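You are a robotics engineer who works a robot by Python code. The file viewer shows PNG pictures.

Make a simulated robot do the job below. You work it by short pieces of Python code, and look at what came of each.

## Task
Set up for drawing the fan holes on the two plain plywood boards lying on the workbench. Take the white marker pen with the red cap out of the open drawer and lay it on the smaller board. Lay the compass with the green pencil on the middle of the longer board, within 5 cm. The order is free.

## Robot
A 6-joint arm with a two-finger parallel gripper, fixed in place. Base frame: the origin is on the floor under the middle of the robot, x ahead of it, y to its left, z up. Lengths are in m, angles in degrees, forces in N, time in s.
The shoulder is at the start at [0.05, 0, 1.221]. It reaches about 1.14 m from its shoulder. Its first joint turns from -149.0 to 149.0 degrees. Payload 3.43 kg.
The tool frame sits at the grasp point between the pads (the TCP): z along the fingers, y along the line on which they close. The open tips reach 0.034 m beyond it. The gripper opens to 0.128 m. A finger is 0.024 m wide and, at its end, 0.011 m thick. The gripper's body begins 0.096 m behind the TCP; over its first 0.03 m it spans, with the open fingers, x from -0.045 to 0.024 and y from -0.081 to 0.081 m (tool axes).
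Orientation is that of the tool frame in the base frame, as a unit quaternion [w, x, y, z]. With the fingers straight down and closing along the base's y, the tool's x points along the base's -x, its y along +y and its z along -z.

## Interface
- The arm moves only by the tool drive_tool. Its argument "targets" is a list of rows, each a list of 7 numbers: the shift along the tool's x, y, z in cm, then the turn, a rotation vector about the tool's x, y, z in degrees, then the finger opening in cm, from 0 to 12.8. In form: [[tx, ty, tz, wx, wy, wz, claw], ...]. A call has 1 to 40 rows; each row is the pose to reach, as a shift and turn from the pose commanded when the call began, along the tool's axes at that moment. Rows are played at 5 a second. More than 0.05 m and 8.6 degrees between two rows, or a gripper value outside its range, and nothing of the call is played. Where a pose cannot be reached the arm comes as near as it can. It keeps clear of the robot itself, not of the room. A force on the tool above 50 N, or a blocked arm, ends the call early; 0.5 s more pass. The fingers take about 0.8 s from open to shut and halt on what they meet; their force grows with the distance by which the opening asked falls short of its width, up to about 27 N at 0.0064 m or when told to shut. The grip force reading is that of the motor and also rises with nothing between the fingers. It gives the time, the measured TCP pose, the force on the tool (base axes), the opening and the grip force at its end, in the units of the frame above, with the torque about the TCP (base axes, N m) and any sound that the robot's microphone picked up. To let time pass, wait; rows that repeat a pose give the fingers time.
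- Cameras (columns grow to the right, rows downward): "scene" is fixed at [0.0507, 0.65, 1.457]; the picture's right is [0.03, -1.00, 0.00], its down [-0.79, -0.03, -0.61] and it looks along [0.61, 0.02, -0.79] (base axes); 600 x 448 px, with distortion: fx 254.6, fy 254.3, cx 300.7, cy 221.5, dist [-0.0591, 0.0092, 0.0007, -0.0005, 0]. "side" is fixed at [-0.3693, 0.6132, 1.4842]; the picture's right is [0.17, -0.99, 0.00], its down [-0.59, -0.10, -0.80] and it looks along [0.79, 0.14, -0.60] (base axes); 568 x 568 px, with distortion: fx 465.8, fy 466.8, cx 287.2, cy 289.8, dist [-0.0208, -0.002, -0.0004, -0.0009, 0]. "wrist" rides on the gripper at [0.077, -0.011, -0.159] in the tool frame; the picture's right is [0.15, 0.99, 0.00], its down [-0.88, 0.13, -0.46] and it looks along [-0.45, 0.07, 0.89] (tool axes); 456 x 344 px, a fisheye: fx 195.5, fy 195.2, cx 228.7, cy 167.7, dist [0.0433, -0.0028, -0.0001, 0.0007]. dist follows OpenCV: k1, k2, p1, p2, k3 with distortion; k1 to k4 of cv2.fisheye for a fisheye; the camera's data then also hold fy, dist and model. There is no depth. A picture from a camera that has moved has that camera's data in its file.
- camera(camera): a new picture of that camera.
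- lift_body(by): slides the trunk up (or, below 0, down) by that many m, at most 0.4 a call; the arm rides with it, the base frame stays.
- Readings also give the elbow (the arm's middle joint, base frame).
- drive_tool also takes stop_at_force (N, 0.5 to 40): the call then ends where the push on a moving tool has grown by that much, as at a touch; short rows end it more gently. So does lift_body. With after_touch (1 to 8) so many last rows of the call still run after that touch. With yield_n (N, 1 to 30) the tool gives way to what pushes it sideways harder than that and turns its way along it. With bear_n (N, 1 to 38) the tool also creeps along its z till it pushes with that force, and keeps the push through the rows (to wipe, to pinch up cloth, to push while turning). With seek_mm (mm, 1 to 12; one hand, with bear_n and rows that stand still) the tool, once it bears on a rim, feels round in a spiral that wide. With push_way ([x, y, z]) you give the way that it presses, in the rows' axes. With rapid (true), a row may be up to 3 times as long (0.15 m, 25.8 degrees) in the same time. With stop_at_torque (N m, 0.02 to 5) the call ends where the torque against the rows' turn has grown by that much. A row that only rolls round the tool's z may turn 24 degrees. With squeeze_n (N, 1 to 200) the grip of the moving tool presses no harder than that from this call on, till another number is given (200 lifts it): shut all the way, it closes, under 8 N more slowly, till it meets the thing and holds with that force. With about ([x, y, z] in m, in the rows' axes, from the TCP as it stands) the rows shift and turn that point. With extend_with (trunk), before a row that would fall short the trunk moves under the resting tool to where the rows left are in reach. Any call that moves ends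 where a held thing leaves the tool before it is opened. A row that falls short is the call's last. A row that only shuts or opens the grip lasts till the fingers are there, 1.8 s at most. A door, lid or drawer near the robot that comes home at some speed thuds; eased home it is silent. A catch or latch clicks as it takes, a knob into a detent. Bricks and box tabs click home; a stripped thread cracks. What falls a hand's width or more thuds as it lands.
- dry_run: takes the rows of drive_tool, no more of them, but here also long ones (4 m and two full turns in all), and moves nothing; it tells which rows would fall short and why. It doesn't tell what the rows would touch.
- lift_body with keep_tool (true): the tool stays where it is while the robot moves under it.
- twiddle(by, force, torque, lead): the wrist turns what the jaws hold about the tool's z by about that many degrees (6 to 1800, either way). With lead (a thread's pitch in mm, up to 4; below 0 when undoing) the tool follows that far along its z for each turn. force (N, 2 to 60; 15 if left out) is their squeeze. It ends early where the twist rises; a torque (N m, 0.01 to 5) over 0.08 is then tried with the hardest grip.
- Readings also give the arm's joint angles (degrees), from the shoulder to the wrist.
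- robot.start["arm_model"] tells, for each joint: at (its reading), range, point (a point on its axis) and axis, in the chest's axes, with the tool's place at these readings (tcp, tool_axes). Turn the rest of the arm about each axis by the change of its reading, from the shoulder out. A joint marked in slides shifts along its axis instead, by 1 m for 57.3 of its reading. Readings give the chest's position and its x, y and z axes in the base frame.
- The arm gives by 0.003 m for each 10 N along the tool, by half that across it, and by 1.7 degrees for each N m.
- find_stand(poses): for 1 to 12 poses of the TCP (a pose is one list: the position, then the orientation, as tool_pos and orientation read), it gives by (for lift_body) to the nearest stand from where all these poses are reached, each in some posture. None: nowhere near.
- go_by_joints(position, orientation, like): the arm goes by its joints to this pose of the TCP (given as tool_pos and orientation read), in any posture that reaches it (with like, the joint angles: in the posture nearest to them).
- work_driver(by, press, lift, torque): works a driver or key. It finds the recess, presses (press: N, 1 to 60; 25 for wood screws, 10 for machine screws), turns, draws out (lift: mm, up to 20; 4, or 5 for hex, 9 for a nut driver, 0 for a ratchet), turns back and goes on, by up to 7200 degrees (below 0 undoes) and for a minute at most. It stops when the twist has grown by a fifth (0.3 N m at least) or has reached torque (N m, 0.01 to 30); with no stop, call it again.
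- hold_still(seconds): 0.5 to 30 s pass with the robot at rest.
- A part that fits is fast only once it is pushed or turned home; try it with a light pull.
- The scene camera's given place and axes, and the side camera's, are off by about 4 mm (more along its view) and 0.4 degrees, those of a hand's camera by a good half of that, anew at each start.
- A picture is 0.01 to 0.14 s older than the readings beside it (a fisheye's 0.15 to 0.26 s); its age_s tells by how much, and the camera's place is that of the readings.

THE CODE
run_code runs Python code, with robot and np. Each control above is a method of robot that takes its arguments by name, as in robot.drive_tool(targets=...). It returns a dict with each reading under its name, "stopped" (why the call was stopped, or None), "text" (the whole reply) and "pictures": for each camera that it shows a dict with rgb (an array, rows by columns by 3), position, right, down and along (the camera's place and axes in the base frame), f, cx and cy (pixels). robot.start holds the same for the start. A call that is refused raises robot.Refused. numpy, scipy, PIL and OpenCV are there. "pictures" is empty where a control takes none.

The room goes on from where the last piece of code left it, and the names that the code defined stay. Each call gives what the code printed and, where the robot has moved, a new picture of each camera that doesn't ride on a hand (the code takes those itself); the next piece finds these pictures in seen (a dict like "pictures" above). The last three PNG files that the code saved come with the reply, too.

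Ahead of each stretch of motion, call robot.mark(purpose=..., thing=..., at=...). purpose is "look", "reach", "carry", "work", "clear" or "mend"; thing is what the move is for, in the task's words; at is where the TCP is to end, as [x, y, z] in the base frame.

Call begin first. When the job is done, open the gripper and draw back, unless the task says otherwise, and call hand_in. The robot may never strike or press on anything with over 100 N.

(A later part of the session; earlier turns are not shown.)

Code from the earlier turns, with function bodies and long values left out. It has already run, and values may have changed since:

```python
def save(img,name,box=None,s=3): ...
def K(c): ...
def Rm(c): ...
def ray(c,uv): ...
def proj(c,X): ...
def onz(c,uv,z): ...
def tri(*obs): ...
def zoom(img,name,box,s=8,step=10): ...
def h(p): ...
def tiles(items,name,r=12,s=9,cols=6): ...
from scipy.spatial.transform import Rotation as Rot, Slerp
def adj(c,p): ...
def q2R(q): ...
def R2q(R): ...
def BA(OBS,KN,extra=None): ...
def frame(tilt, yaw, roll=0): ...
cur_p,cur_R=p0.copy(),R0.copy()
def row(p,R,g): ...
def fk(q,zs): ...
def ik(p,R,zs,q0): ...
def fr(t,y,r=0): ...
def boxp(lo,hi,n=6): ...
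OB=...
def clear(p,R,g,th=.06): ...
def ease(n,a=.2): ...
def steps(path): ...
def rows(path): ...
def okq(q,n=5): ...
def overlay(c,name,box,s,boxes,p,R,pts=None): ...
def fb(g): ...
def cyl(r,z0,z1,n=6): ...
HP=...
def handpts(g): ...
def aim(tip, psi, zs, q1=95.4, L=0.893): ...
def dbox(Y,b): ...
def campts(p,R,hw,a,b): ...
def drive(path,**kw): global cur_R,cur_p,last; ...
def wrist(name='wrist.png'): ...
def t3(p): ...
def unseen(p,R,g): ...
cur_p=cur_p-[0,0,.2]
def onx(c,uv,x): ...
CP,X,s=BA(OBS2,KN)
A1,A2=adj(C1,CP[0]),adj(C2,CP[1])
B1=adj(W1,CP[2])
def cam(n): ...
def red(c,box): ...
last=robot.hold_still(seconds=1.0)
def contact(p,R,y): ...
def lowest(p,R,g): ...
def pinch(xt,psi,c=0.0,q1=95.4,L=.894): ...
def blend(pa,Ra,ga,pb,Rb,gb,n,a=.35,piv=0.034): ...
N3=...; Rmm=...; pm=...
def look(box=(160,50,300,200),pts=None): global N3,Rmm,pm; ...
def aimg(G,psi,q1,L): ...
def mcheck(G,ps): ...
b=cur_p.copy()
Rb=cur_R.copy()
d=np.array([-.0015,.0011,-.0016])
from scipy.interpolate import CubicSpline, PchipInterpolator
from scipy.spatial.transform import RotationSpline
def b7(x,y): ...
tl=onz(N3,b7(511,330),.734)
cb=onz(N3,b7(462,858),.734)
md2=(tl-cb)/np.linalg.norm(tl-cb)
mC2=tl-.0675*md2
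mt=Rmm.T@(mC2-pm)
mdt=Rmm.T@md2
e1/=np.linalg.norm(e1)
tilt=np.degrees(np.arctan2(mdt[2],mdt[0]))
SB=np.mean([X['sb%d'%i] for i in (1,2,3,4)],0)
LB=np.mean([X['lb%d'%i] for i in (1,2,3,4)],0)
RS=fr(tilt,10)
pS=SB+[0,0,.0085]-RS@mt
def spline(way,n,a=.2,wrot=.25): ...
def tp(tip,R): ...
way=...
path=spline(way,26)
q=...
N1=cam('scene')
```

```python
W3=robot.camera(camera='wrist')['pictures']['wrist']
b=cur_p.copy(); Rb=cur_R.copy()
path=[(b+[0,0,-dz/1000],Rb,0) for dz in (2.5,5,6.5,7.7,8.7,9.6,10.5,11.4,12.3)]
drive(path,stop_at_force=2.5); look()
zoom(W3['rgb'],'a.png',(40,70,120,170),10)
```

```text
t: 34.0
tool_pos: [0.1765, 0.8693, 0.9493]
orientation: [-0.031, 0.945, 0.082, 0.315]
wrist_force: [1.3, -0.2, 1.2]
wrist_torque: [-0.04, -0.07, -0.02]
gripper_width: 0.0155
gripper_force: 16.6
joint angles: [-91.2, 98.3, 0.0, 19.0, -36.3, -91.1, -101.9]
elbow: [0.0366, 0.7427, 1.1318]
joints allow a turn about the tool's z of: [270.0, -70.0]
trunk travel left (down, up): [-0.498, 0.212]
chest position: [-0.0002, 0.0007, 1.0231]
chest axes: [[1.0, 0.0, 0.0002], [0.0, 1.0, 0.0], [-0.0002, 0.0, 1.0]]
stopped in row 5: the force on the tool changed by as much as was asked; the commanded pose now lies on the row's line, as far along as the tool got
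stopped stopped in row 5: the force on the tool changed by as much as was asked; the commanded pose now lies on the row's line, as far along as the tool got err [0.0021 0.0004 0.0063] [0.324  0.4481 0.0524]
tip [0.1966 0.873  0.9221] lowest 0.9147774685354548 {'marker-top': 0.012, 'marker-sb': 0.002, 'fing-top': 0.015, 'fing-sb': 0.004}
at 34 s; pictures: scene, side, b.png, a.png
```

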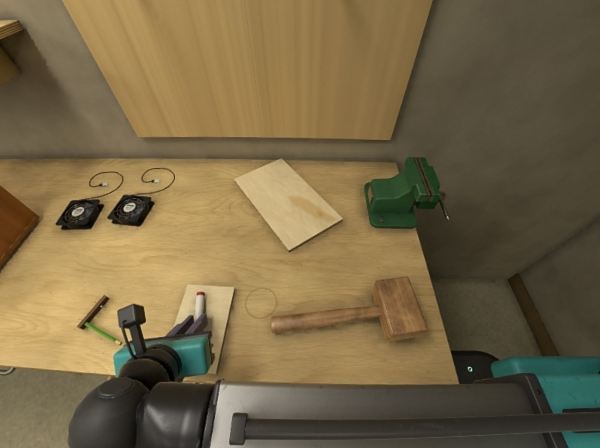

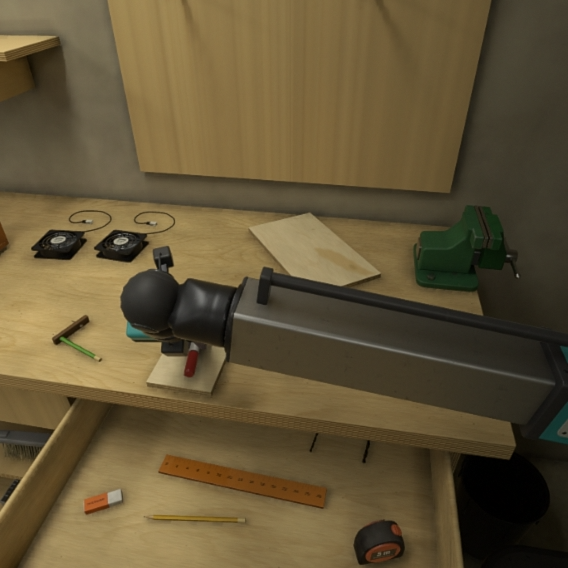

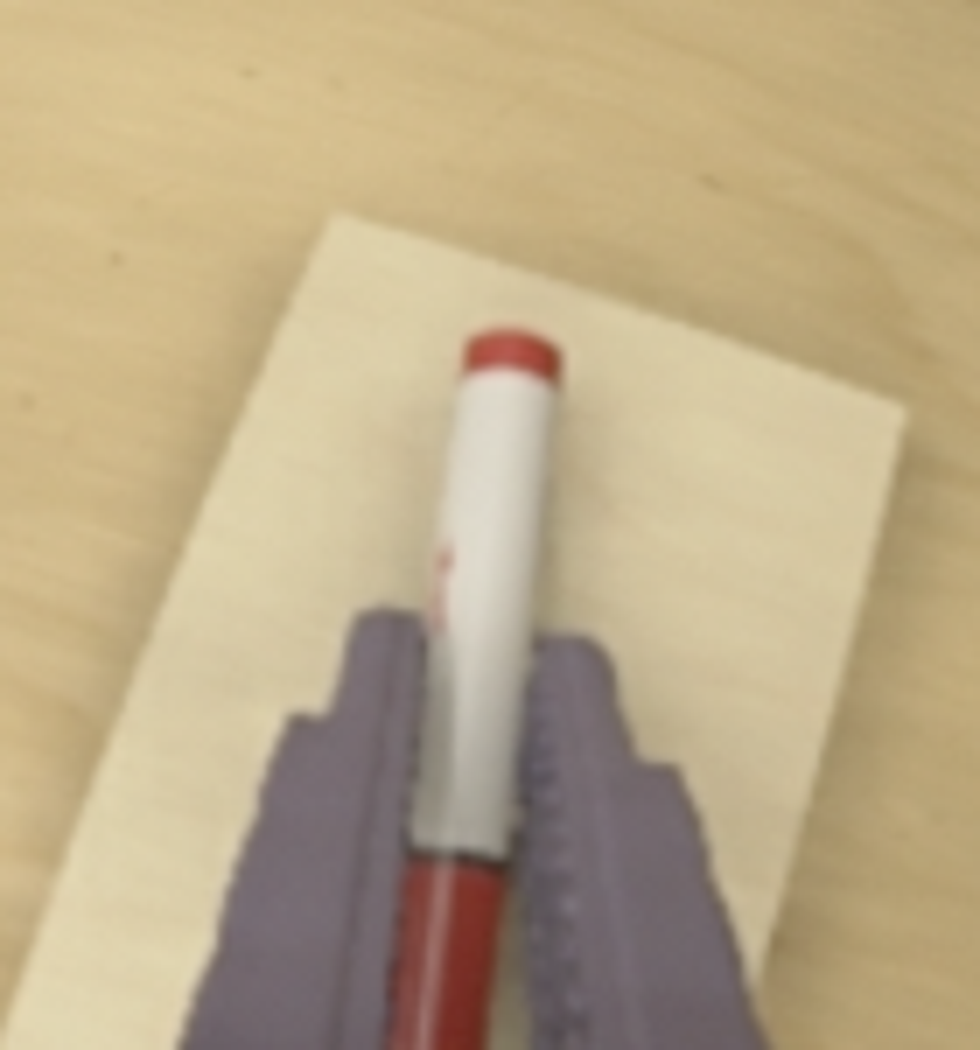

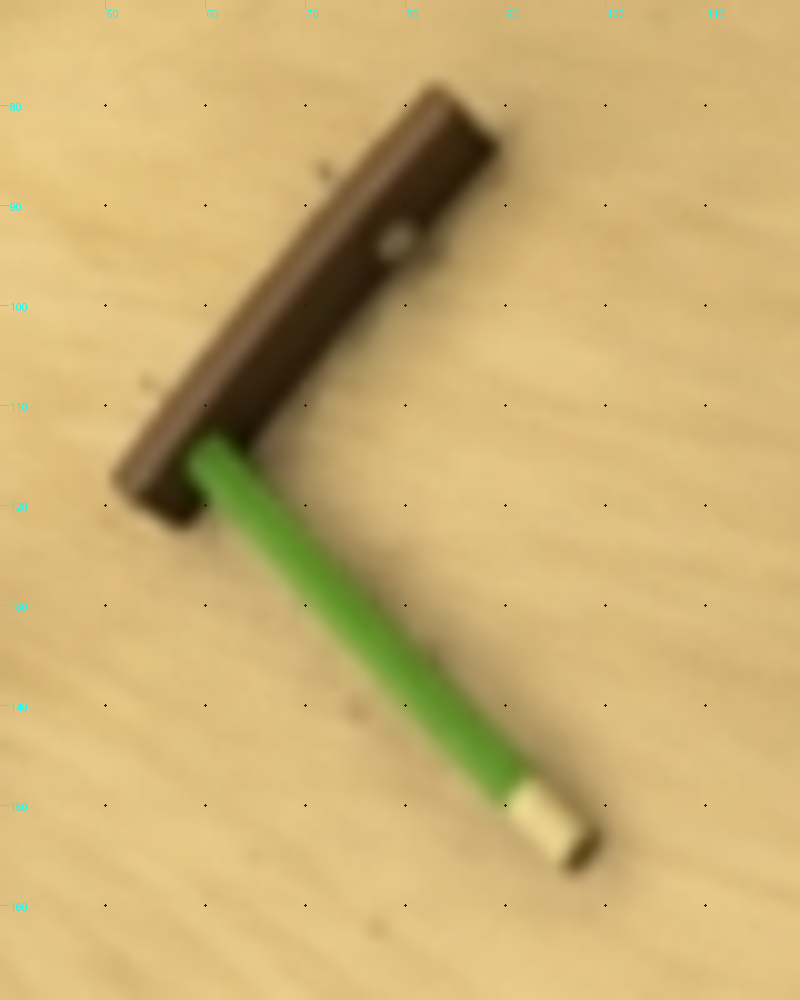

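```python
robot.mark(purpose='clear',thing='white marker pen with the red cap',at=[float(v) for v in cur_p])
drive([(cur_p,cur_R,g) for g in (1.6,2.0,2.6,3.2)]); look()
HP.pop('marker')
B3=adj(W3,CP[2])
PR,e=tri((A1,(85.8,322.8)),(A2,(61,337.5)),(B1,(211,22)),(B3,(60,114.7))); print(PR,e)
PE,e=tri((A1,(120.3,343)),(A2,(99.8,359.3)),(B1,(251.8,63.3)),(B3,(97.8,154.6))); print(PE,e)
print('pin',tri((A1,(100.7,305.8)),(A2,(80.6,325.3)),(B1,(234,8.7)),(B3,(79,93.7))))
print('bar bottom A',tri((A1,(109.3,298)),(A2,(89,321.3)),(B1,(243,2.5)),(B3,(89.7,84.2))))
print('bar bottom B',tri((A1,(83,329.3)),(A2,(56,344.5)),(B1,(206.3,28.5)),(B3,(58,122.7))))
print('bar top A',tri((A1,(103.8,294.2)),(A2,(85,314.2)),(B3,(83,77.3))))
print('bar top B',tri((A1,(76.5,326)),(A2,(51.3,338)),(B1,(201.2,22)),(B3,(50.3,117.3))))
print('by height',onz(B3,(60,114.7),.908),onz(B3,(97.8,154.6),.904),np.degrees(np.arctan2(*(PR-PE)[[1,0]])))
```

```text
t: 35.6
tool_pos: [0.178, 0.8716, 0.9485]
orientation: [-0.03, 0.945, 0.083, 0.315]
wrist_force: [-0.5, -0.6, 0.0]
mean force: [-0.01, 0.18, 0.3]
wrist_torque: [-0.04, 0.01, 0.02]
gripper_width: 0.0314
gripper_force: 0.1
joint angles: [-91.2, 98.3, 0.0, 19.0, -36.4, -91.1, -101.9]
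elbow: [0.0343, 0.745, 1.1306]
joints allow a turn about the tool's z of: [270.0, -70.0]
trunk travel left (down, up): [-0.498, 0.212]
chest position: [-0.0002, 0.0008, 1.0232]
chest axes: [[1.0, 0.0, 0.0002], [0.0, 1.0, -0.0001], [-0.0002, 0.0001, 1.0]]
stopped None err [ 0.0015  0.0023 -0.0008] [-0.1444 -0.0129  0.0722]
tip [0.1981 0.8753 0.9213] lowest 0.9139868130142924 {'marker-top': 0.011, 'marker-sb': 0.001, 'fing-top': 0.014, 'fing-sb': 0.003}
[0.1805 1.1272 0.9076] [0.0002, 0.0005, 0.0003, 0.0004]
[0.1461 1.0333 0.9024] [0.0004, 0.0004, 0.0003, 0.0006]
pin (array([0.219 , 1.1093, 0.9076]), [0.002, 0.0006, 0.0018, 0.0008])
bar bottom A (array([0.2414, 1.1066, 0.8991]), [0.0005, 0.0006, 0.0007, 0.0005])
bar bottom B (array([0.169 , 1.1324, 0.9002]), [0.0009, 0.0006, 0.0009, 0.0006])
bar top A (array([0.2446, 1.1136, 0.9129]), [0.0002, 0.0003, 0.0005])
bar top B (array([0.1714, 1.1392, 0.9133]), [0.0006, 0.0004, 0.0009, 0.0002])
by height [0.1806 1.1263 0.908 ] [0.1463 1.0316 0.904 ] 69.83521306597204
at 36 s; pictures: scene, side, b.png
```

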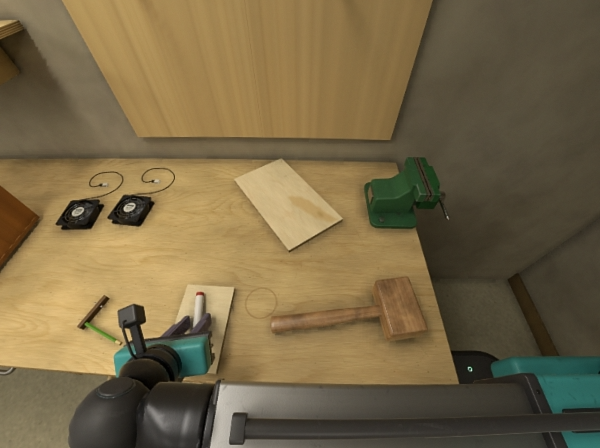

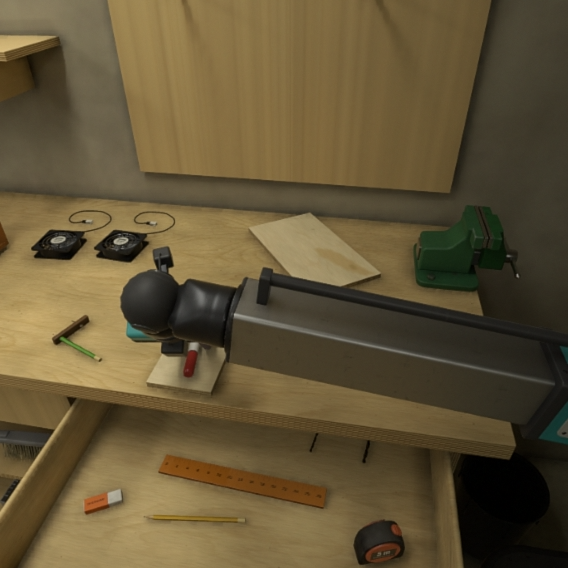

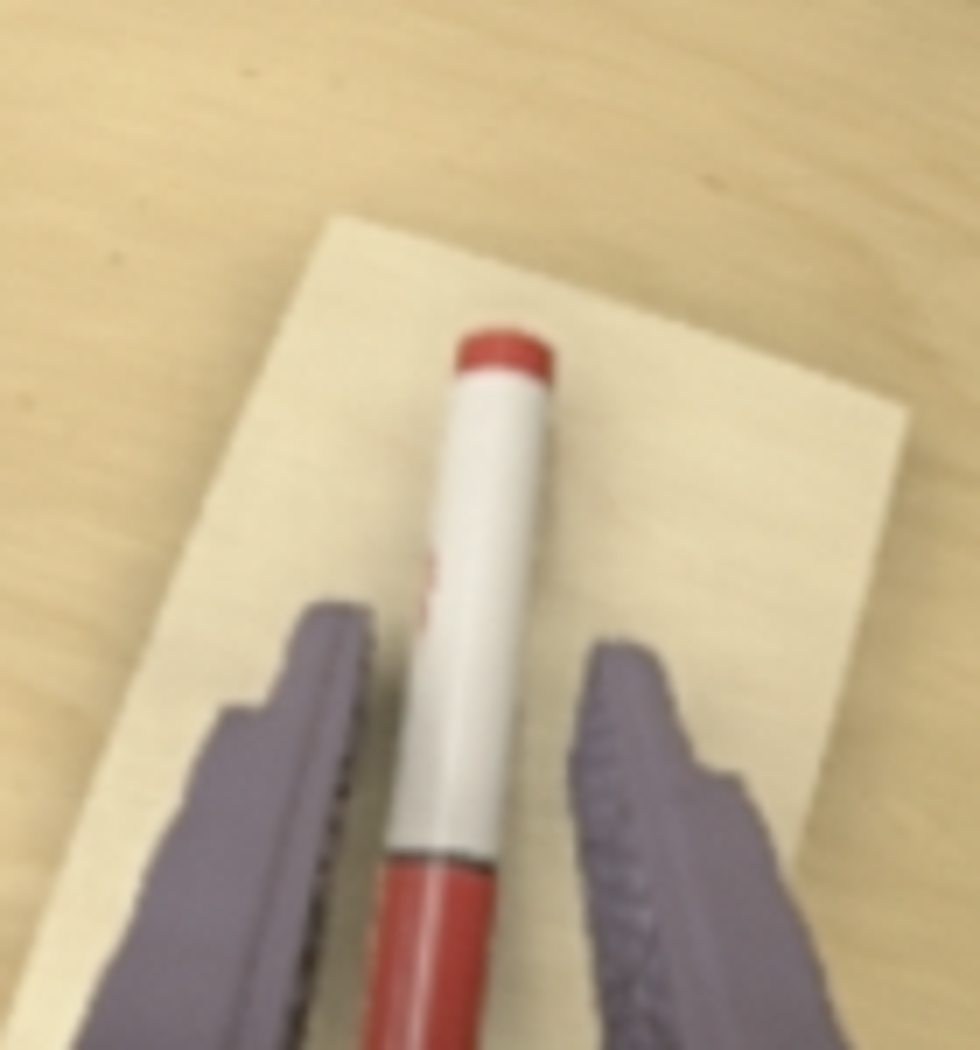

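```python
OB['mk']=([.12,.85,.91],[.263,.897,.93]); OB['comp']=([.14,1.03,.9],[.247,1.142,.914])
pd=np.array([np.cos(np.radians(69.8)),np.sin(np.radians(69.8)),0]); RC=fr(58,69.8)
tipC=np.r_[(PR-.019*pd)[:2],.9005+.0102+.001]; pC=tipC-.034*RC[:,2]
t0_=cur_p+.034*cur_R[:,2]
way=[(cur_p,cur_R,3.2),(*tp(t0_+[-.004,0,.024],cur_R),3.2),(*tp([.185,.895,.972],fr(39,18)),3.2),(*tp([.172,1.01,.975],fr(50,47)),3.2),(pC+[0,0,.022]-.008*pd,RC,3.2)]
path=spline(way,20,.22)
q=np.array(last['joint angles'])
for p,R,g in path+[(pC,RC,3.2)]:
    q=ik(p,R,1.023,q); print(p+.034*R[:,2],np.round(q,1),clear(p,R,.032,.025))
t=robot.dry_run(targets=rows(path+[(pC,RC,3.2)]))['text']; print(steps(path),t)
```

```text
[0.196  0.8728 0.9258] [ -91.3   98.5   -0.    19.   -36.4  -91.3 -101.8] {'fing-top': 0.018, 'fing-sb': 0.008, 'fing-mk': 0.0}
[0.1946 0.8724 0.9347] [ -91.4   99.1    0.    19.1  -36.4  -91.9 -102. ] {'fing-sb': 0.017, 'fing-mk': 0.0}
[0.192  0.8737 0.9491] [ -91.6  100.1    0.    19.2  -36.5  -92.6 -102.7] {'fing-mk': 0.012}
[0.1885 0.8816 0.9629] [ -91.9  100.8    0.    19.3  -36.8  -91.6 -105.3] {}
[0.1849 0.8955 0.9722] [ -92.2  101.2   -0.    19.3  -37.3  -88.9 -109.4] {}
[0.1818 0.9107 0.9785] [ -92.5  101.3    0.    19.3  -37.7  -85.9 -113.1] {}
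[0.1792 0.9263 0.9825] [ -92.6  101.2    0.    19.4  -37.9  -82.6 -116.4] {}
[0.1771 0.9424 0.9845] [ -92.6  101.    -0.    19.4  -38.   -79.3 -119.2] {}
[0.1753 0.9586 0.9846] [ -92.5  100.6    0.    19.5  -38.   -75.8 -121.8] {}
[0.1739 0.975  0.983 ] [ -92.4  100.1    0.    19.5  -37.9  -72.2 -124.2] {}
[0.1729 0.9914 0.98  ] [ -92.1   99.6   -0.    19.6  -37.6  -68.4 -126.5] {}
[0.1721 1.0077 0.9757] [ -91.7   98.9   -0.    19.7  -37.   -64.4 -129. ] {}
[0.1716 1.0238 0.9703] [ -91.2   98.1   -0.    19.7  -36.   -60.3 -131.7] {}
[0.1712 1.0396 0.9641] [ -90.6   97.4   -0.    19.8  -34.6  -56.1 -134.7] {}
[0.1711 1.0553 0.9571] [ -89.9   96.5   -0.    20.   -32.7  -51.9 -138.1] {}
[0.1711 1.0708 0.9497] [ -89.1   95.7    0.    20.1  -30.3  -47.7 -142. ] {}
[0.1711 1.0846 0.9427] [ -88.4   94.9    0.    20.4  -27.8  -44.  -145.9] {'fing-comp': 0.019}
[0.1712 1.0944 0.9376] [ -87.9   94.3   -0.    20.6  -25.6  -41.5 -149.1] {'fing-comp': 0.013}
[0.1712 1.0997 0.9348] [ -87.6   94.    -0.    20.7  -24.4  -40.1 -150.9] {'fing-top': 0.025, 'fing-comp': 0.011}
[0.1712 1.1019 0.9337] [ -87.5   93.8   -0.    20.7  -23.8  -39.6 -151.6] {'fing-top': 0.024, 'fing-comp': 0.01}
[0.174  1.1094 0.9117] [ -87.3   92.4   -0.    21.1  -24.4  -38.2 -150.9] {'fing-top': 0.002, 'fing-comp': 0.0}
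(np.float64(0.016358617104513213), np.float64(5.143261048834459)) every row is in reach
at 36 s; pictures: scene, side
```

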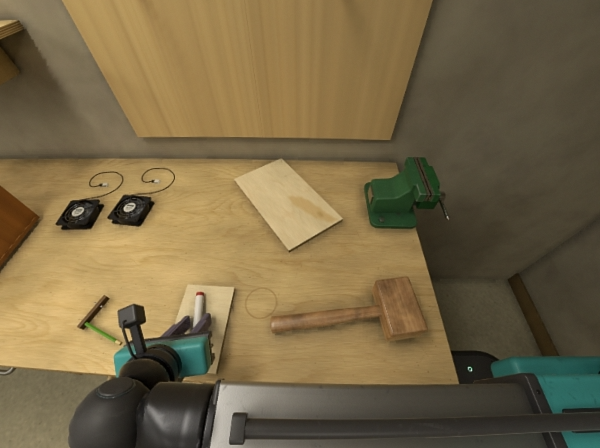

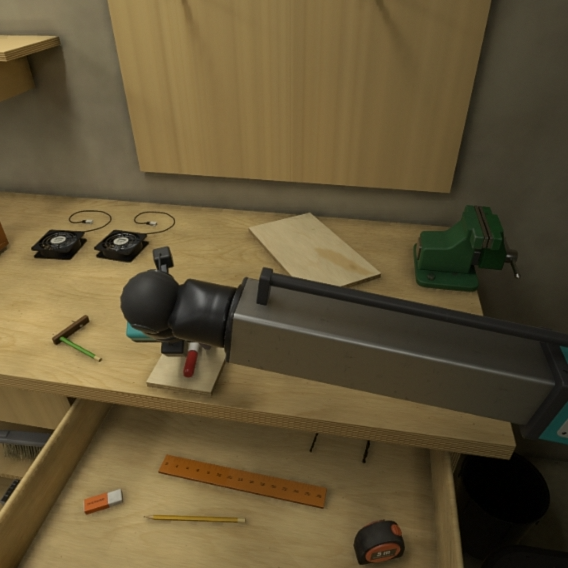

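```python
path=spline(way,17,.22)
robot.mark(purpose='reach',thing='compass with the green pencil',at=[float(v) for v in pC])
drive(path); look(box=(160,70,320,220),pts=[PR,PE,(PR+PE)/2,PR-.026*pd,[.219,1.1093,.9076]])
```

```text
t: 39.6
tool_pos: [0.1626, 1.0749, 0.9513]
orientation: [-0.275, 0.718, 0.503, 0.395]
wrist_force: [0.5, 1.5, -0.3]
wrist_torque: [0.01, 0.02, 0.0]
gripper_width: 0.0314
gripper_force: 0.1
joint angles: [-87.4, 93.9, 0.0, 20.8, -23.3, -40.1, -152.2]
elbow: [0.085, 0.7809, 1.0756]
joints allow a turn about the tool's z of: [320.0, -20.0]
trunk travel left (down, up): [-0.498, 0.212]
chest position: [-0.0002, 0.0008, 1.0232]
chest axes: [[1.0, 0.0, 0.0002], [0.0, 1.0, -0.0001], [-0.0002, 0.0001, 1.0]]
stopped None err [ 0.0013  0.0001 -0.0004] [-0.4854  0.0272  0.1486]
tip [0.1725 1.1018 0.933 ] lowest 0.9228587937407455 {'fing-comp': 0.009}
at 40 s; pictures: scene, side, b.png
```

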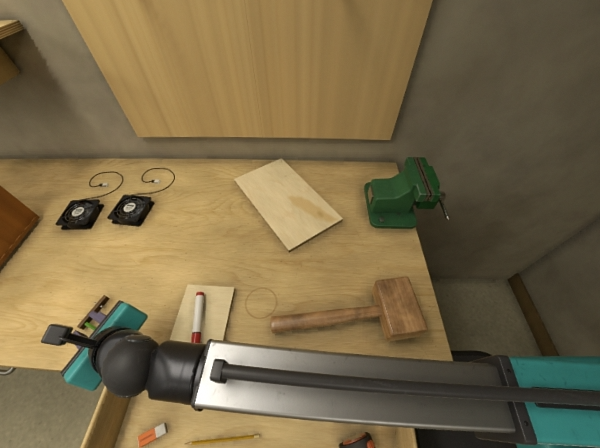

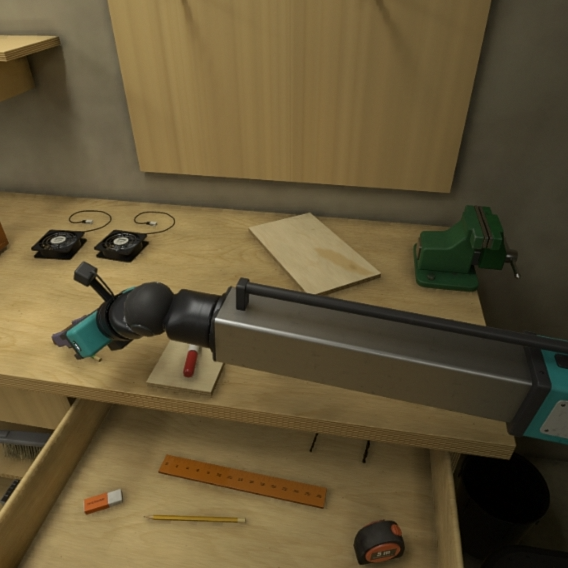

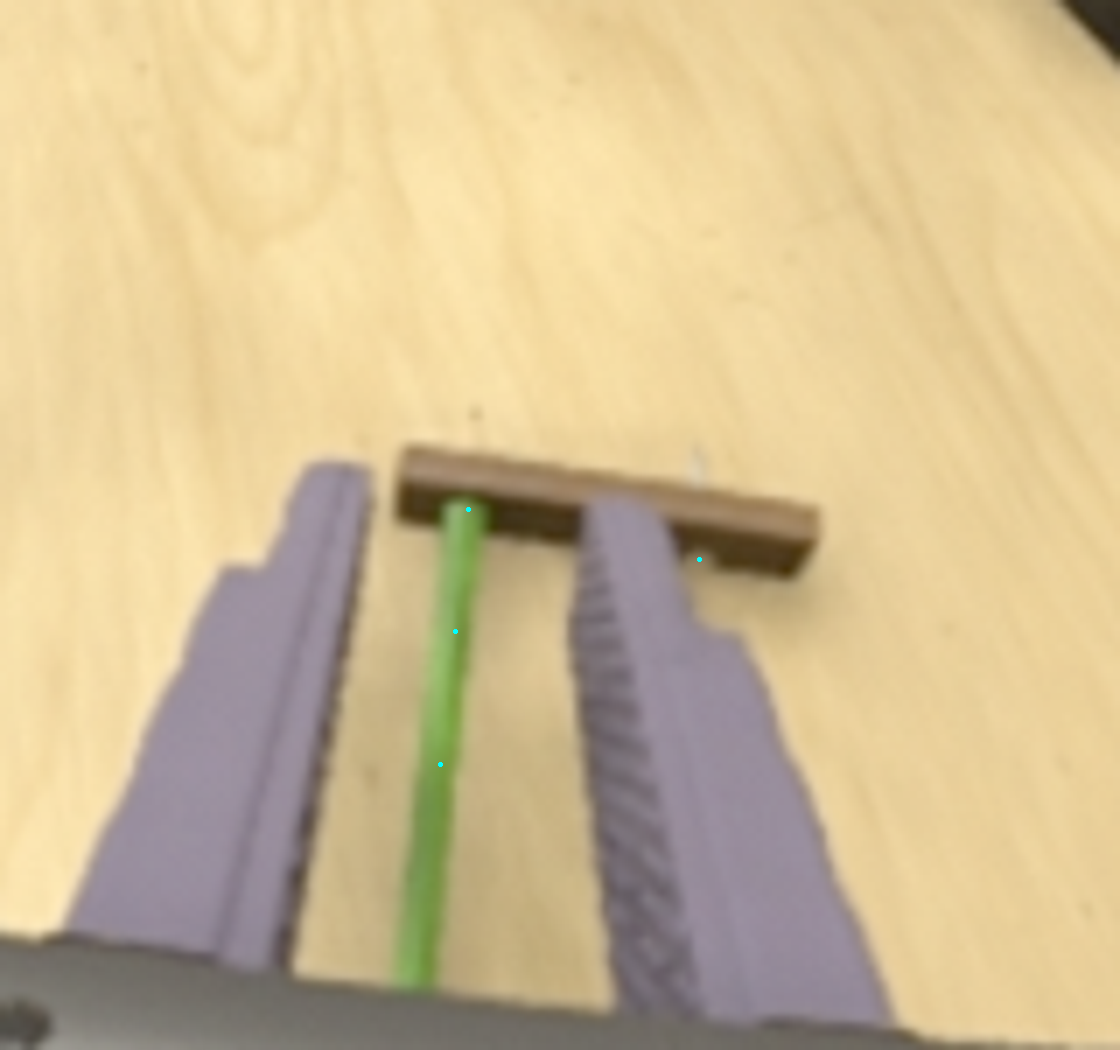

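```python
tgt=pC+[-.0013,0,0]+.001*pd; s0=cur_p.copy()
path=[]
for f,dz,g in [(.2,18.5,2.8),(.5,14,2.4),(.8,9.5,2.2),(1,5.5,2.2),(1,2.8,2.2),(1,1.2,2.2),(1,0,2.2),(1,-.9,2.2),(1,-1.7,2.2),(1,-2.5,2.2),(1,-3.3,2.2)]:
    p=s0+(tgt-s0)*f; p[2]=tgt[2]+dz/1000; path.append((p,RC,g))
drive(path,stop_at_force=2.5); look(box=(160,70,320,220),pts=[PR,PE,(PR+PE)/2,PR-.026*pd])
```

```text
t: 42.1
tool_pos: [0.1632, 1.0842, 0.9295]
orientation: [-0.276, 0.718, 0.502, 0.395]
wrist_force: [-1.6, 1.4, 1.9]
wrist_torque: [0.02, -0.02, 0.01]
gripper_width: 0.0209
gripper_force: 0.5
joint angles: [-87.3, 92.4, 0.0, 21.2, -24.0, -38.4, -151.2]
elbow: [0.0858, 0.7892, 1.0562]
joints allow a turn about the tool's z of: [320.0, -20.0]
trunk travel left (down, up): [-0.498, 0.212]
chest position: [-0.0003, 0.0007, 1.0231]
chest axes: [[1.0, 0.0, 0.0003], [0.0, 1.0, 0.0], [-0.0003, 0.0, 1.0]]
stopped in row 10: the force on the tool changed by as much as was asked; the commanded pose now lies on the row's line, as far along as the tool got
stopped stopped in row 10: the force on the tool changed by as much as was asked; the commanded pose now lies on the row's line, as far along as the tool got err [0.0001 0.0009 0.0031] [-0.3578  0.1163  0.112 ]
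tip [0.1731 1.1112 0.9113] lowest 0.9011540784552614 {'fing-top': 0.001, 'fing-comp': 0.0}
at 42 s; pictures: scene, side, b.png
```

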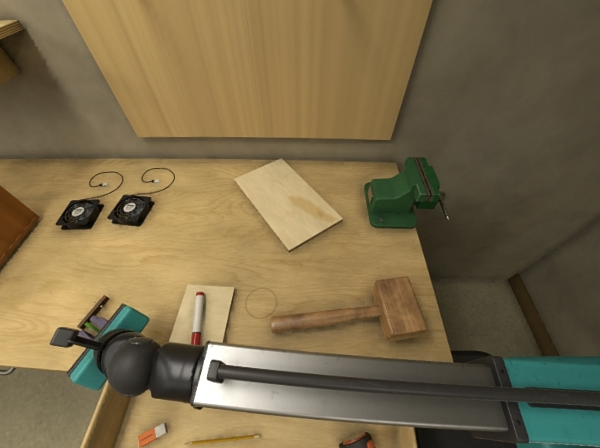

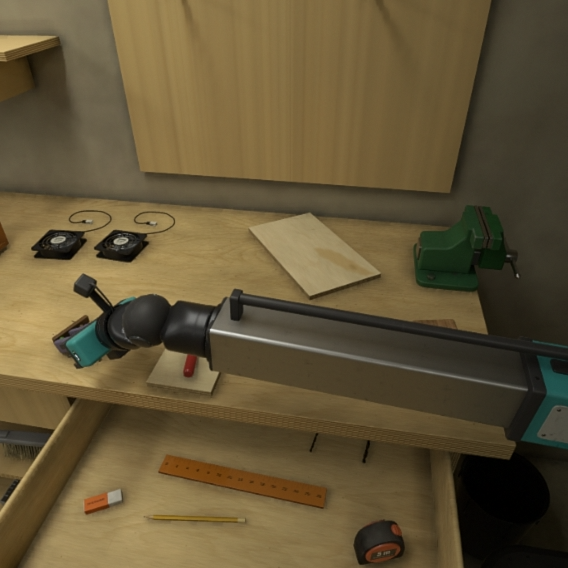

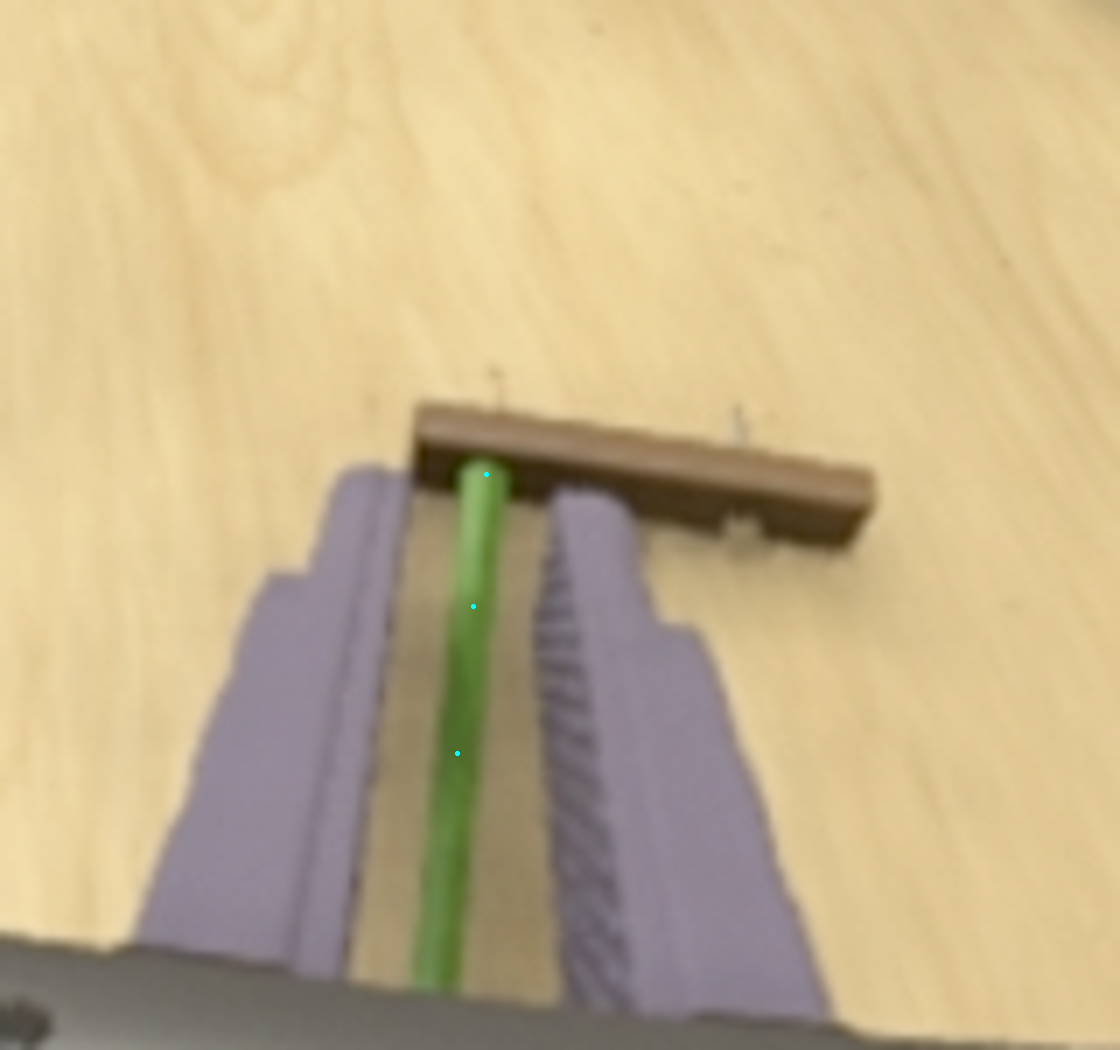

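```python
b=cur_p.copy(); Rb=cur_R.copy()
drive([(b+[0,0,.0005],Rb,1.4),(b+[0,0,.0005],Rb,0)],squeeze_n=22); look(box=(160,70,320,220),pts=[PR,PE,(PR+PE)/2,PR-.026*pd])
lat=np.array([pd[1],-pd[0],0]); CC=PR-.028*pd+.022*lat; ct=Rmm.T@(CC-pm)
HP['compass']=(np.array([np.r_[(PR+a*pd+l*lat)[:2],z] for a,l in [(a,0) for a in np.linspace(-.1,.018,12)]+[(a,l) for a in (0,.008) for l in np.linspace(-.013,.066,8)] for z in (.901,.915)])-pm)@Rmm
RL=Rot.from_euler('z',37-69.8,degrees=True).as_matrix()@Rmm
pL=np.r_[LB[:2],CC[2]+.011]-RL@ct; print(pL)
print('mallet top',tri((A1,h((818,555))),(A2,h((906,640)))))
OB['lb']=([.38,.55,.9],[.742,.885,.912]); OB['fans']=([.42,1.1,.9],[.7,1.45,.93]); OB.pop('comp')
t0_=cur_p+.034*cur_R[:,2]; tL=pL+.034*RL[:,2]
def yawR(a): return Rot.from_euler('z',a,degrees=True).as_matrix()@cur_R
way=[(cur_p,cur_R,0),(*tp(t0_+[.003,-.003,.025],cur_R),0),(*tp([.225,1.07,.97],yawR(-4)),0),(*tp([.39,.93,.985],yawR(-18)),0),(*tp(tL+[-.03,.04,.048],yawR(-30)),0),(pL+[0,0,.01],RL,0)]
path=spline(way,22,.25); q=np.array(last['joint angles'])
for p,R,g in path:
    q=ik(p,R,1.023,q); w=p-.246*R[:,2]; sh=np.array([.05,0,1.023]); Bm=sh+np.linspace(0,1,40)[:,None]*(w-sh)
    print(p+.034*R[:,2],np.round(q,1),clear(p,R,.007,.03),'boom',[round(float(dbox(Bm,k))-.05,3) for k in ('mallet','vise','top')])
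print(steps(path),robot.dry_run(targets=rows(path+[(pL,RL,0)]))['text'])
```

```text
t: 42.8
tool_pos: [0.1636, 1.0843, 0.9294]
orientation: [-0.276, 0.718, 0.502, 0.395]
wrist_force: [0.3, -0.5, -0.6]
wrist_torque: [-0.04, 0.01, 0.02]
gripper_width: 0.0062
gripper_force: 21.3
joint angles: [-87.3, 92.5, 0.0, 21.2, -23.9, -38.6, -151.4]
elbow: [0.0866, 0.7898, 1.059]
joints allow a turn about the tool's z of: [320.0, -20.0]
trunk travel left (down, up): [-0.498, 0.212]
chest position: [-0.0002, 0.0008, 1.0231]
chest axes: [[1.0, 0.0, 0.0002], [0.0, 1.0, -0.0001], [-0.0002, 0.0001, 1.0]]
stopped None err [ 0.0004  0.0001 -0.0006] [0. 0. 0.]
tip [0.1735 1.1113 0.9112] lowest 0.9010558723414045 {'fing-top': 0.001, 'fing-comp': 0.0}
[0.5325 0.7259 0.9404]
mallet top (array([0.2893, 0.43  , 0.9614]), [0.0012, 0.0012])
[0.1733 1.1109 0.9165] [ -87.3   92.8    0.    21.2  -23.7  -38.8 -151.6] {'compass-top': 0.006, 'fing-top': 0.006} boom [0.059, 0.327, 0.091]
[0.174  1.1101 0.926 ] [ -87.2   93.4    0.    21.2  -23.3  -39.4 -152.1] {'compass-top': 0.016, 'fing-top': 0.016} boom [0.061, 0.327, 0.095]
[0.1778 1.1067 0.9413] [ -87.    94.4    0.    21.1  -22.8  -40.2 -152.8] {} boom [0.065, 0.325, 0.101]
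[0.1915 1.0959 0.9569] [ -86.4   95.4    0.    20.7  -22.7  -41.4 -152.9] {} boom [0.068, 0.32, 0.107]
[0.2168 1.0763 0.9678] [ -85.2   96.3    0.    19.9  -23.4  -42.5 -152.1] {} boom [0.067, 0.311, 0.111]
[0.2458 1.0538 0.9746] [ -83.7   96.8    0.    19.   -24.4  -43.4 -151. ] {} boom [0.066, 0.299, 0.114]
[0.273  1.0322 0.9788] [ -82.3   97.2   -0.    18.2  -25.2  -44.2 -150.1] {} boom [0.064, 0.286, 0.117]
[0.2988 1.0112 0.9811] [ -80.9   97.5    0.    17.4  -25.8  -44.8 -149.2] {} boom [0.062, 0.274, 0.118]
[0.3237 0.9902 0.9822] [ -79.5   97.7    0.    16.7  -26.4  -45.2 -148.5] {} boom [0.061, 0.262, 0.12]
[0.3479 0.969  0.9829] [ -78.1   97.9   -0.    16.   -27.   -45.7 -147.9] {} boom [0.061, 0.248, 0.121]
[0.372  0.9471 0.9838] [ -76.6   98.1    0.    15.3  -27.4  -46.1 -147.4] {} boom [0.061, 0.235, 0.122]
[0.3962 0.924  0.9856] [ -75.    98.4   -0.    14.5  -27.8  -46.5 -146.9] {} boom [0.063, 0.22, 0.124]
[0.4209 0.8996 0.9883] [ -73.3   98.7    0.    13.8  -28.1  -47.1 -146.6] {} boom [0.066, 0.206, 0.127]
[0.4454 0.8744 0.9906] [ -71.5   99.     0.    13.1  -28.3  -47.5 -146.4] {} boom [0.068, 0.19, 0.129]
[0.4692 0.8489 0.9909] [ -69.7   99.2   -0.    12.4  -28.5  -47.8 -146.1] {} boom [0.07, 0.174, 0.131]
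[0.4917 0.8236 0.9877] [ -67.9   99.1    0.    11.7  -28.8  -47.8 -145.8] {} boom [0.071, 0.157, 0.131]
[0.5124 0.7993 0.9795] [ -66.2   98.6    0.    11.   -29.1  -47.5 -145.3] {} boom [0.068, 0.138, 0.129]
[0.5295 0.7781 0.9663] [ -64.7   97.6    0.    10.3  -29.6  -46.6 -144.6] {} boom [0.061, 0.119, 0.123]
[0.5416 0.7621 0.952 ] [ -63.5   96.5    0.     9.8  -30.1  -45.7 -143.9] {'compass-lb': 0.03, 'fing-lb': 0.03} boom [0.054, 0.104, 0.117]
[0.5493 0.7516 0.9412] [ -62.8   95.7    0.     9.5  -30.5  -44.9 -143.3] {'compass-lb': 0.019, 'fing-lb': 0.019} boom [0.047, 0.092, 0.111]
[0.5535 0.7459 0.9351] [ -62.4   95.2    0.     9.3  -30.7  -44.5 -143. ] {'compass-top': 0.025, 'compass-lb': 0.013, 'fing-top': 0.025, 'fing-lb': 0.013} boom [0.044, 0.087, 0.108]
[0.5554 0.7432 0.9322] [ -62.2   95.    -0.     9.3  -30.9  -44.3 -142.8] {'compass-top': 0.022, 'compass-lb': 0.01, 'fing-top': 0.022, 'fing-lb': 0.01} boom [0.042, 0.084, 0.107]
(np.float64(0.036058594201489984), np.float64(2.500232936445175)) every row is in reach
at 43 s; pictures: scene, side, b.png
```

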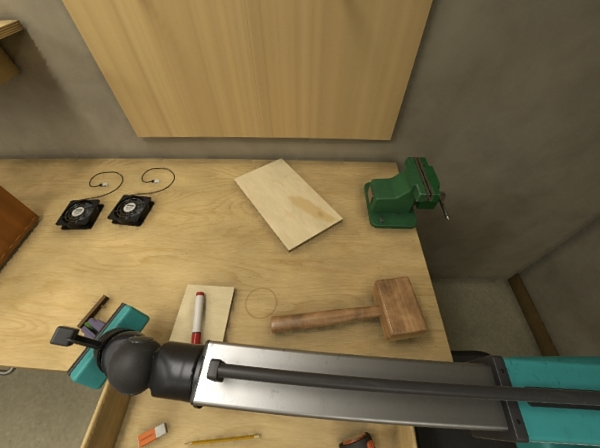

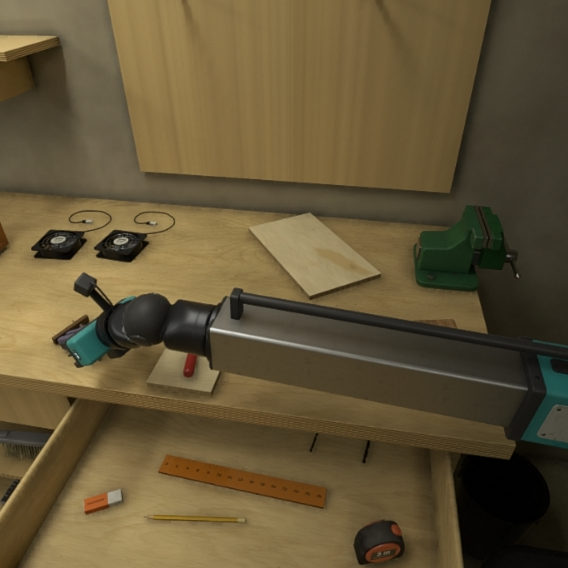

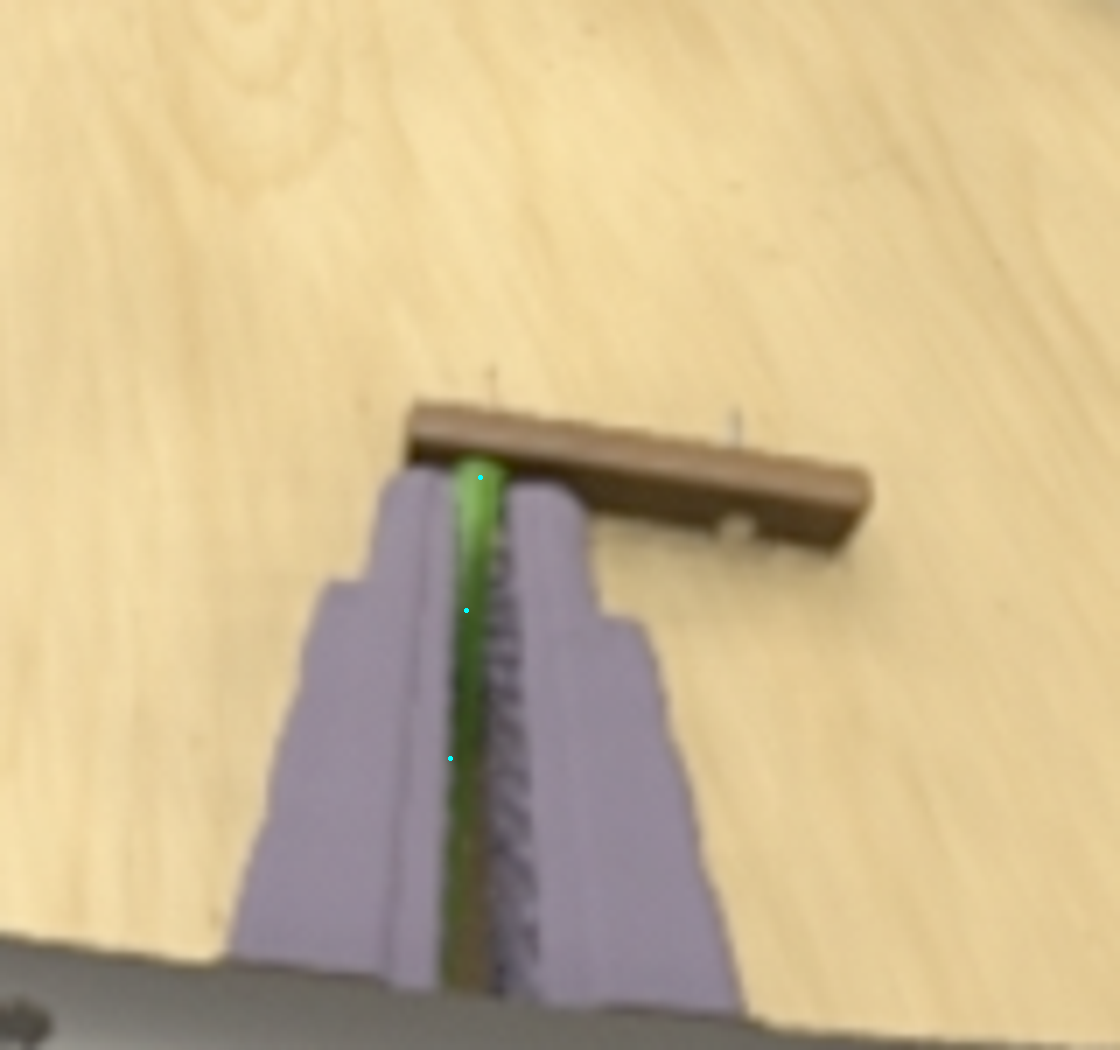

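```python
robot.mark(purpose='carry',thing='compass with the green pencil',at=[float(v) for v in pL])
drive(path); look(box=(160,70,320,220),pts=[LB]); overlay(N3,'wrist.png',(0,0,456,344),3,[],pm,Rmm,[LB]+[X['lb%d'%i] for i in (1,2)])
```

```text
t: 47.6
tool_pos: [0.5329, 0.7251, 0.9512]
orientation: [-0.154, 0.83, 0.278, 0.458]
wrist_force: [-0.3, 0.9, 0.0]
wrist_torque: [0.02, 0.03, -0.01]
gripper_width: 0.0062
gripper_force: 21.8
joint angles: [-62.1, 95.0, 0.0, 9.2, -30.9, -44.1, -142.7]
elbow: [0.3206, 0.5135, 1.0719]
joints allow a turn about the tool's z of: [310.0, -30.0]
trunk travel left (down, up): [-0.498, 0.212]
chest position: [-0.0001, 0.0008, 1.0232]
chest axes: [[1.0, 0.0, 0.0001], [0.0, 1.0, -0.0001], [-0.0001, 0.0001, 1.0]]
stopped None err [ 0.0004 -0.0008  0.0008] [ 0.1623 -0.0972 -0.0452]
tip [0.5558 0.7425 0.9331] lowest 0.9229137246114695 {'compass-lb': 0.011, 'fing-lb': 0.011}
at 48 s; pictures: scene, side, b.png, wrist.png
```

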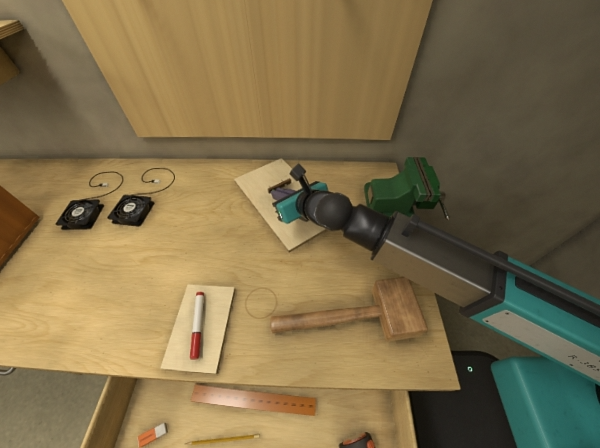

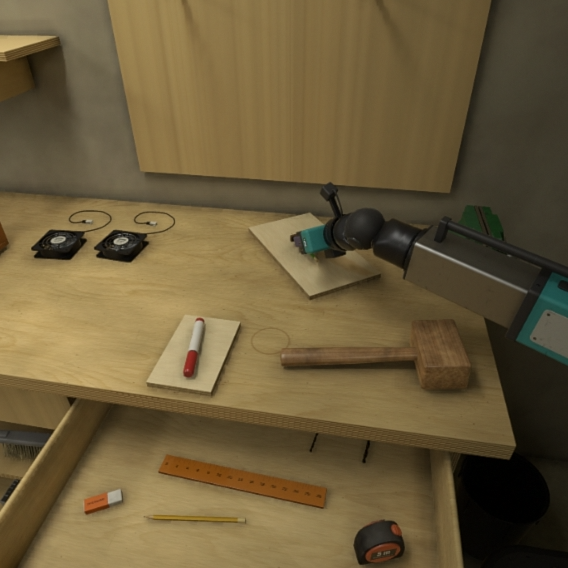

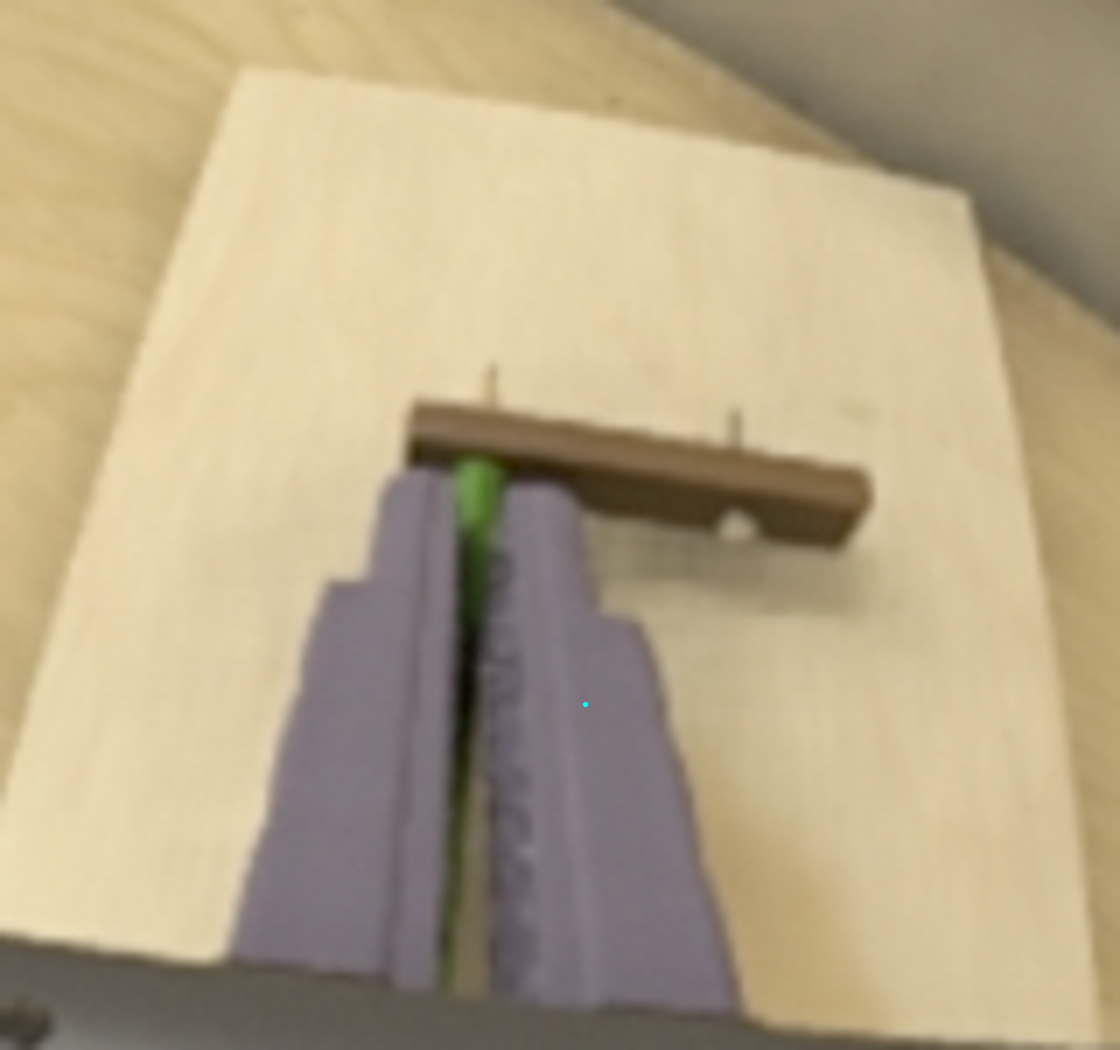

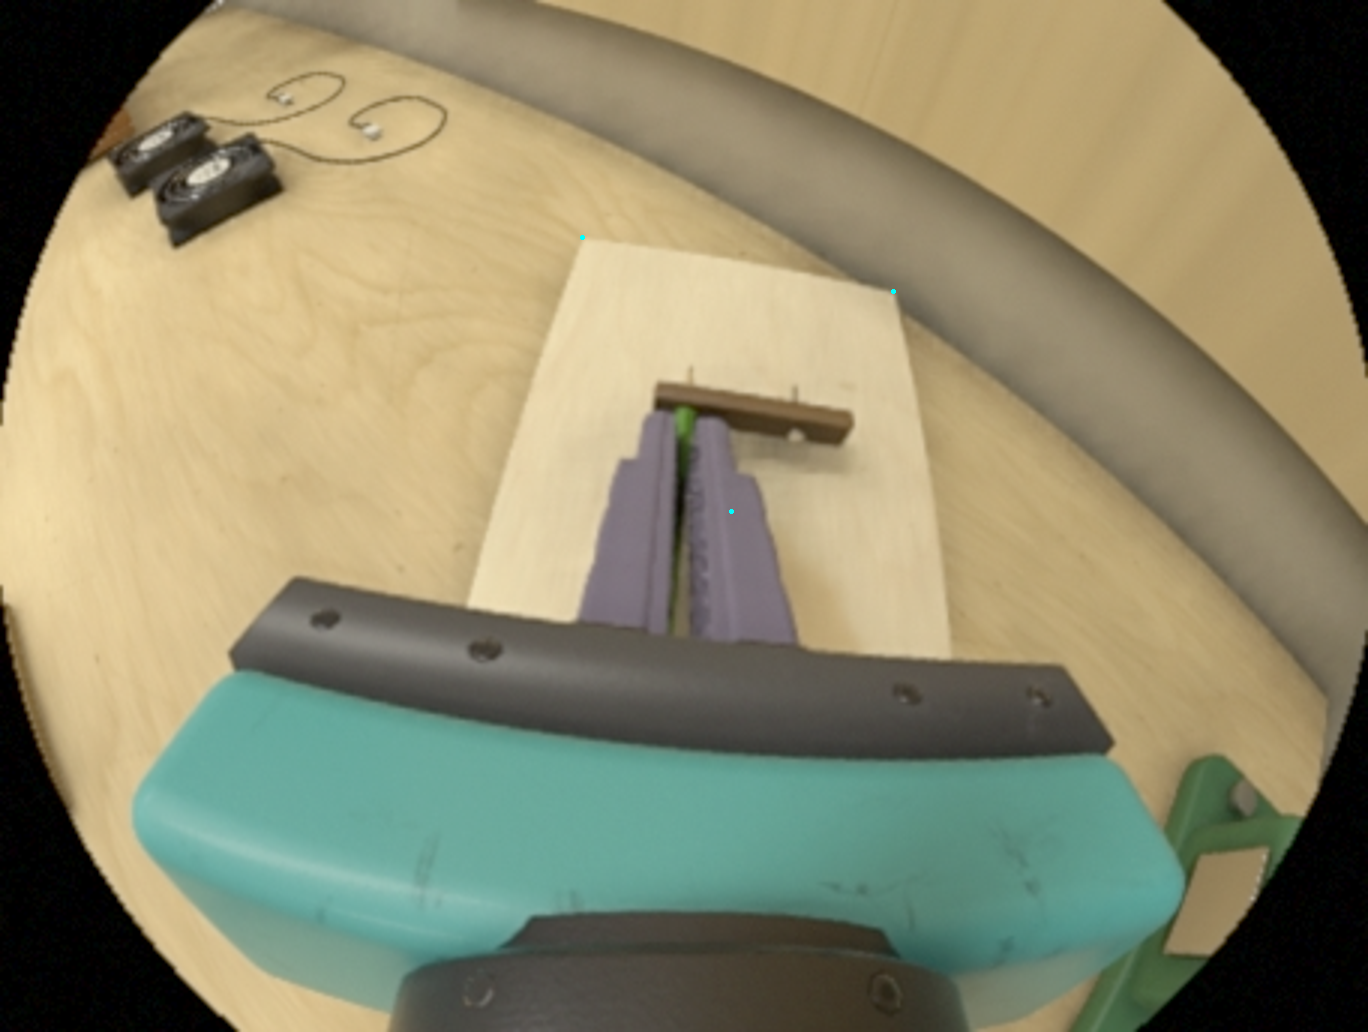

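```python
b=cur_p.copy(); Rb=cur_R.copy()
path=[(b+[0,0,-dz/1000],Rb,0) for dz in (3,6,8,9.3,10.3,11.2,12.1,13,13.9,14.8)]
drive(path,stop_at_force=2.5); look(box=(160,70,320,220),pts=[LB])
```

```text
t: 49.6
tool_pos: [0.5323, 0.7246, 0.9412]
orientation: [-0.154, 0.83, 0.278, 0.458]
wrist_force: [0.3, 0.3, 0.7]
wrist_torque: [0.0, -0.04, 0.03]
gripper_width: 0.0062
gripper_force: 21.5
joint angles: [-62.1, 94.1, 0.0, 9.2, -31.5, -43.4, -142.0]
elbow: [0.321, 0.5114, 1.0636]
joints allow a turn about the tool's z of: [310.0, -30.0]
trunk travel left (down, up): [-0.498, 0.212]
chest position: [-0.0002, 0.0007, 1.0231]
chest axes: [[1.0, 0.0, 0.0002], [0.0, 1.0, 0.0], [-0.0002, 0.0, 1.0]]
stopped in row 8: the force on the tool changed by as much as was asked; the commanded pose now lies on the row's line, as far along as the tool got
stopped stopped in row 8: the force on the tool changed by as much as was asked; the commanded pose now lies on the row's line, as far along as the tool got err [-0.0002 -0.0013  0.0056] [ 0.1623 -0.0972 -0.0452]
tip [0.5552 0.742  0.9231] lowest 0.9129137246114695 {'compass-top': 0.013, 'compass-lb': 0.001, 'fing-top': 0.013, 'fing-lb': 0.001}
at 50 s; pictures: scene, side, b.png
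```

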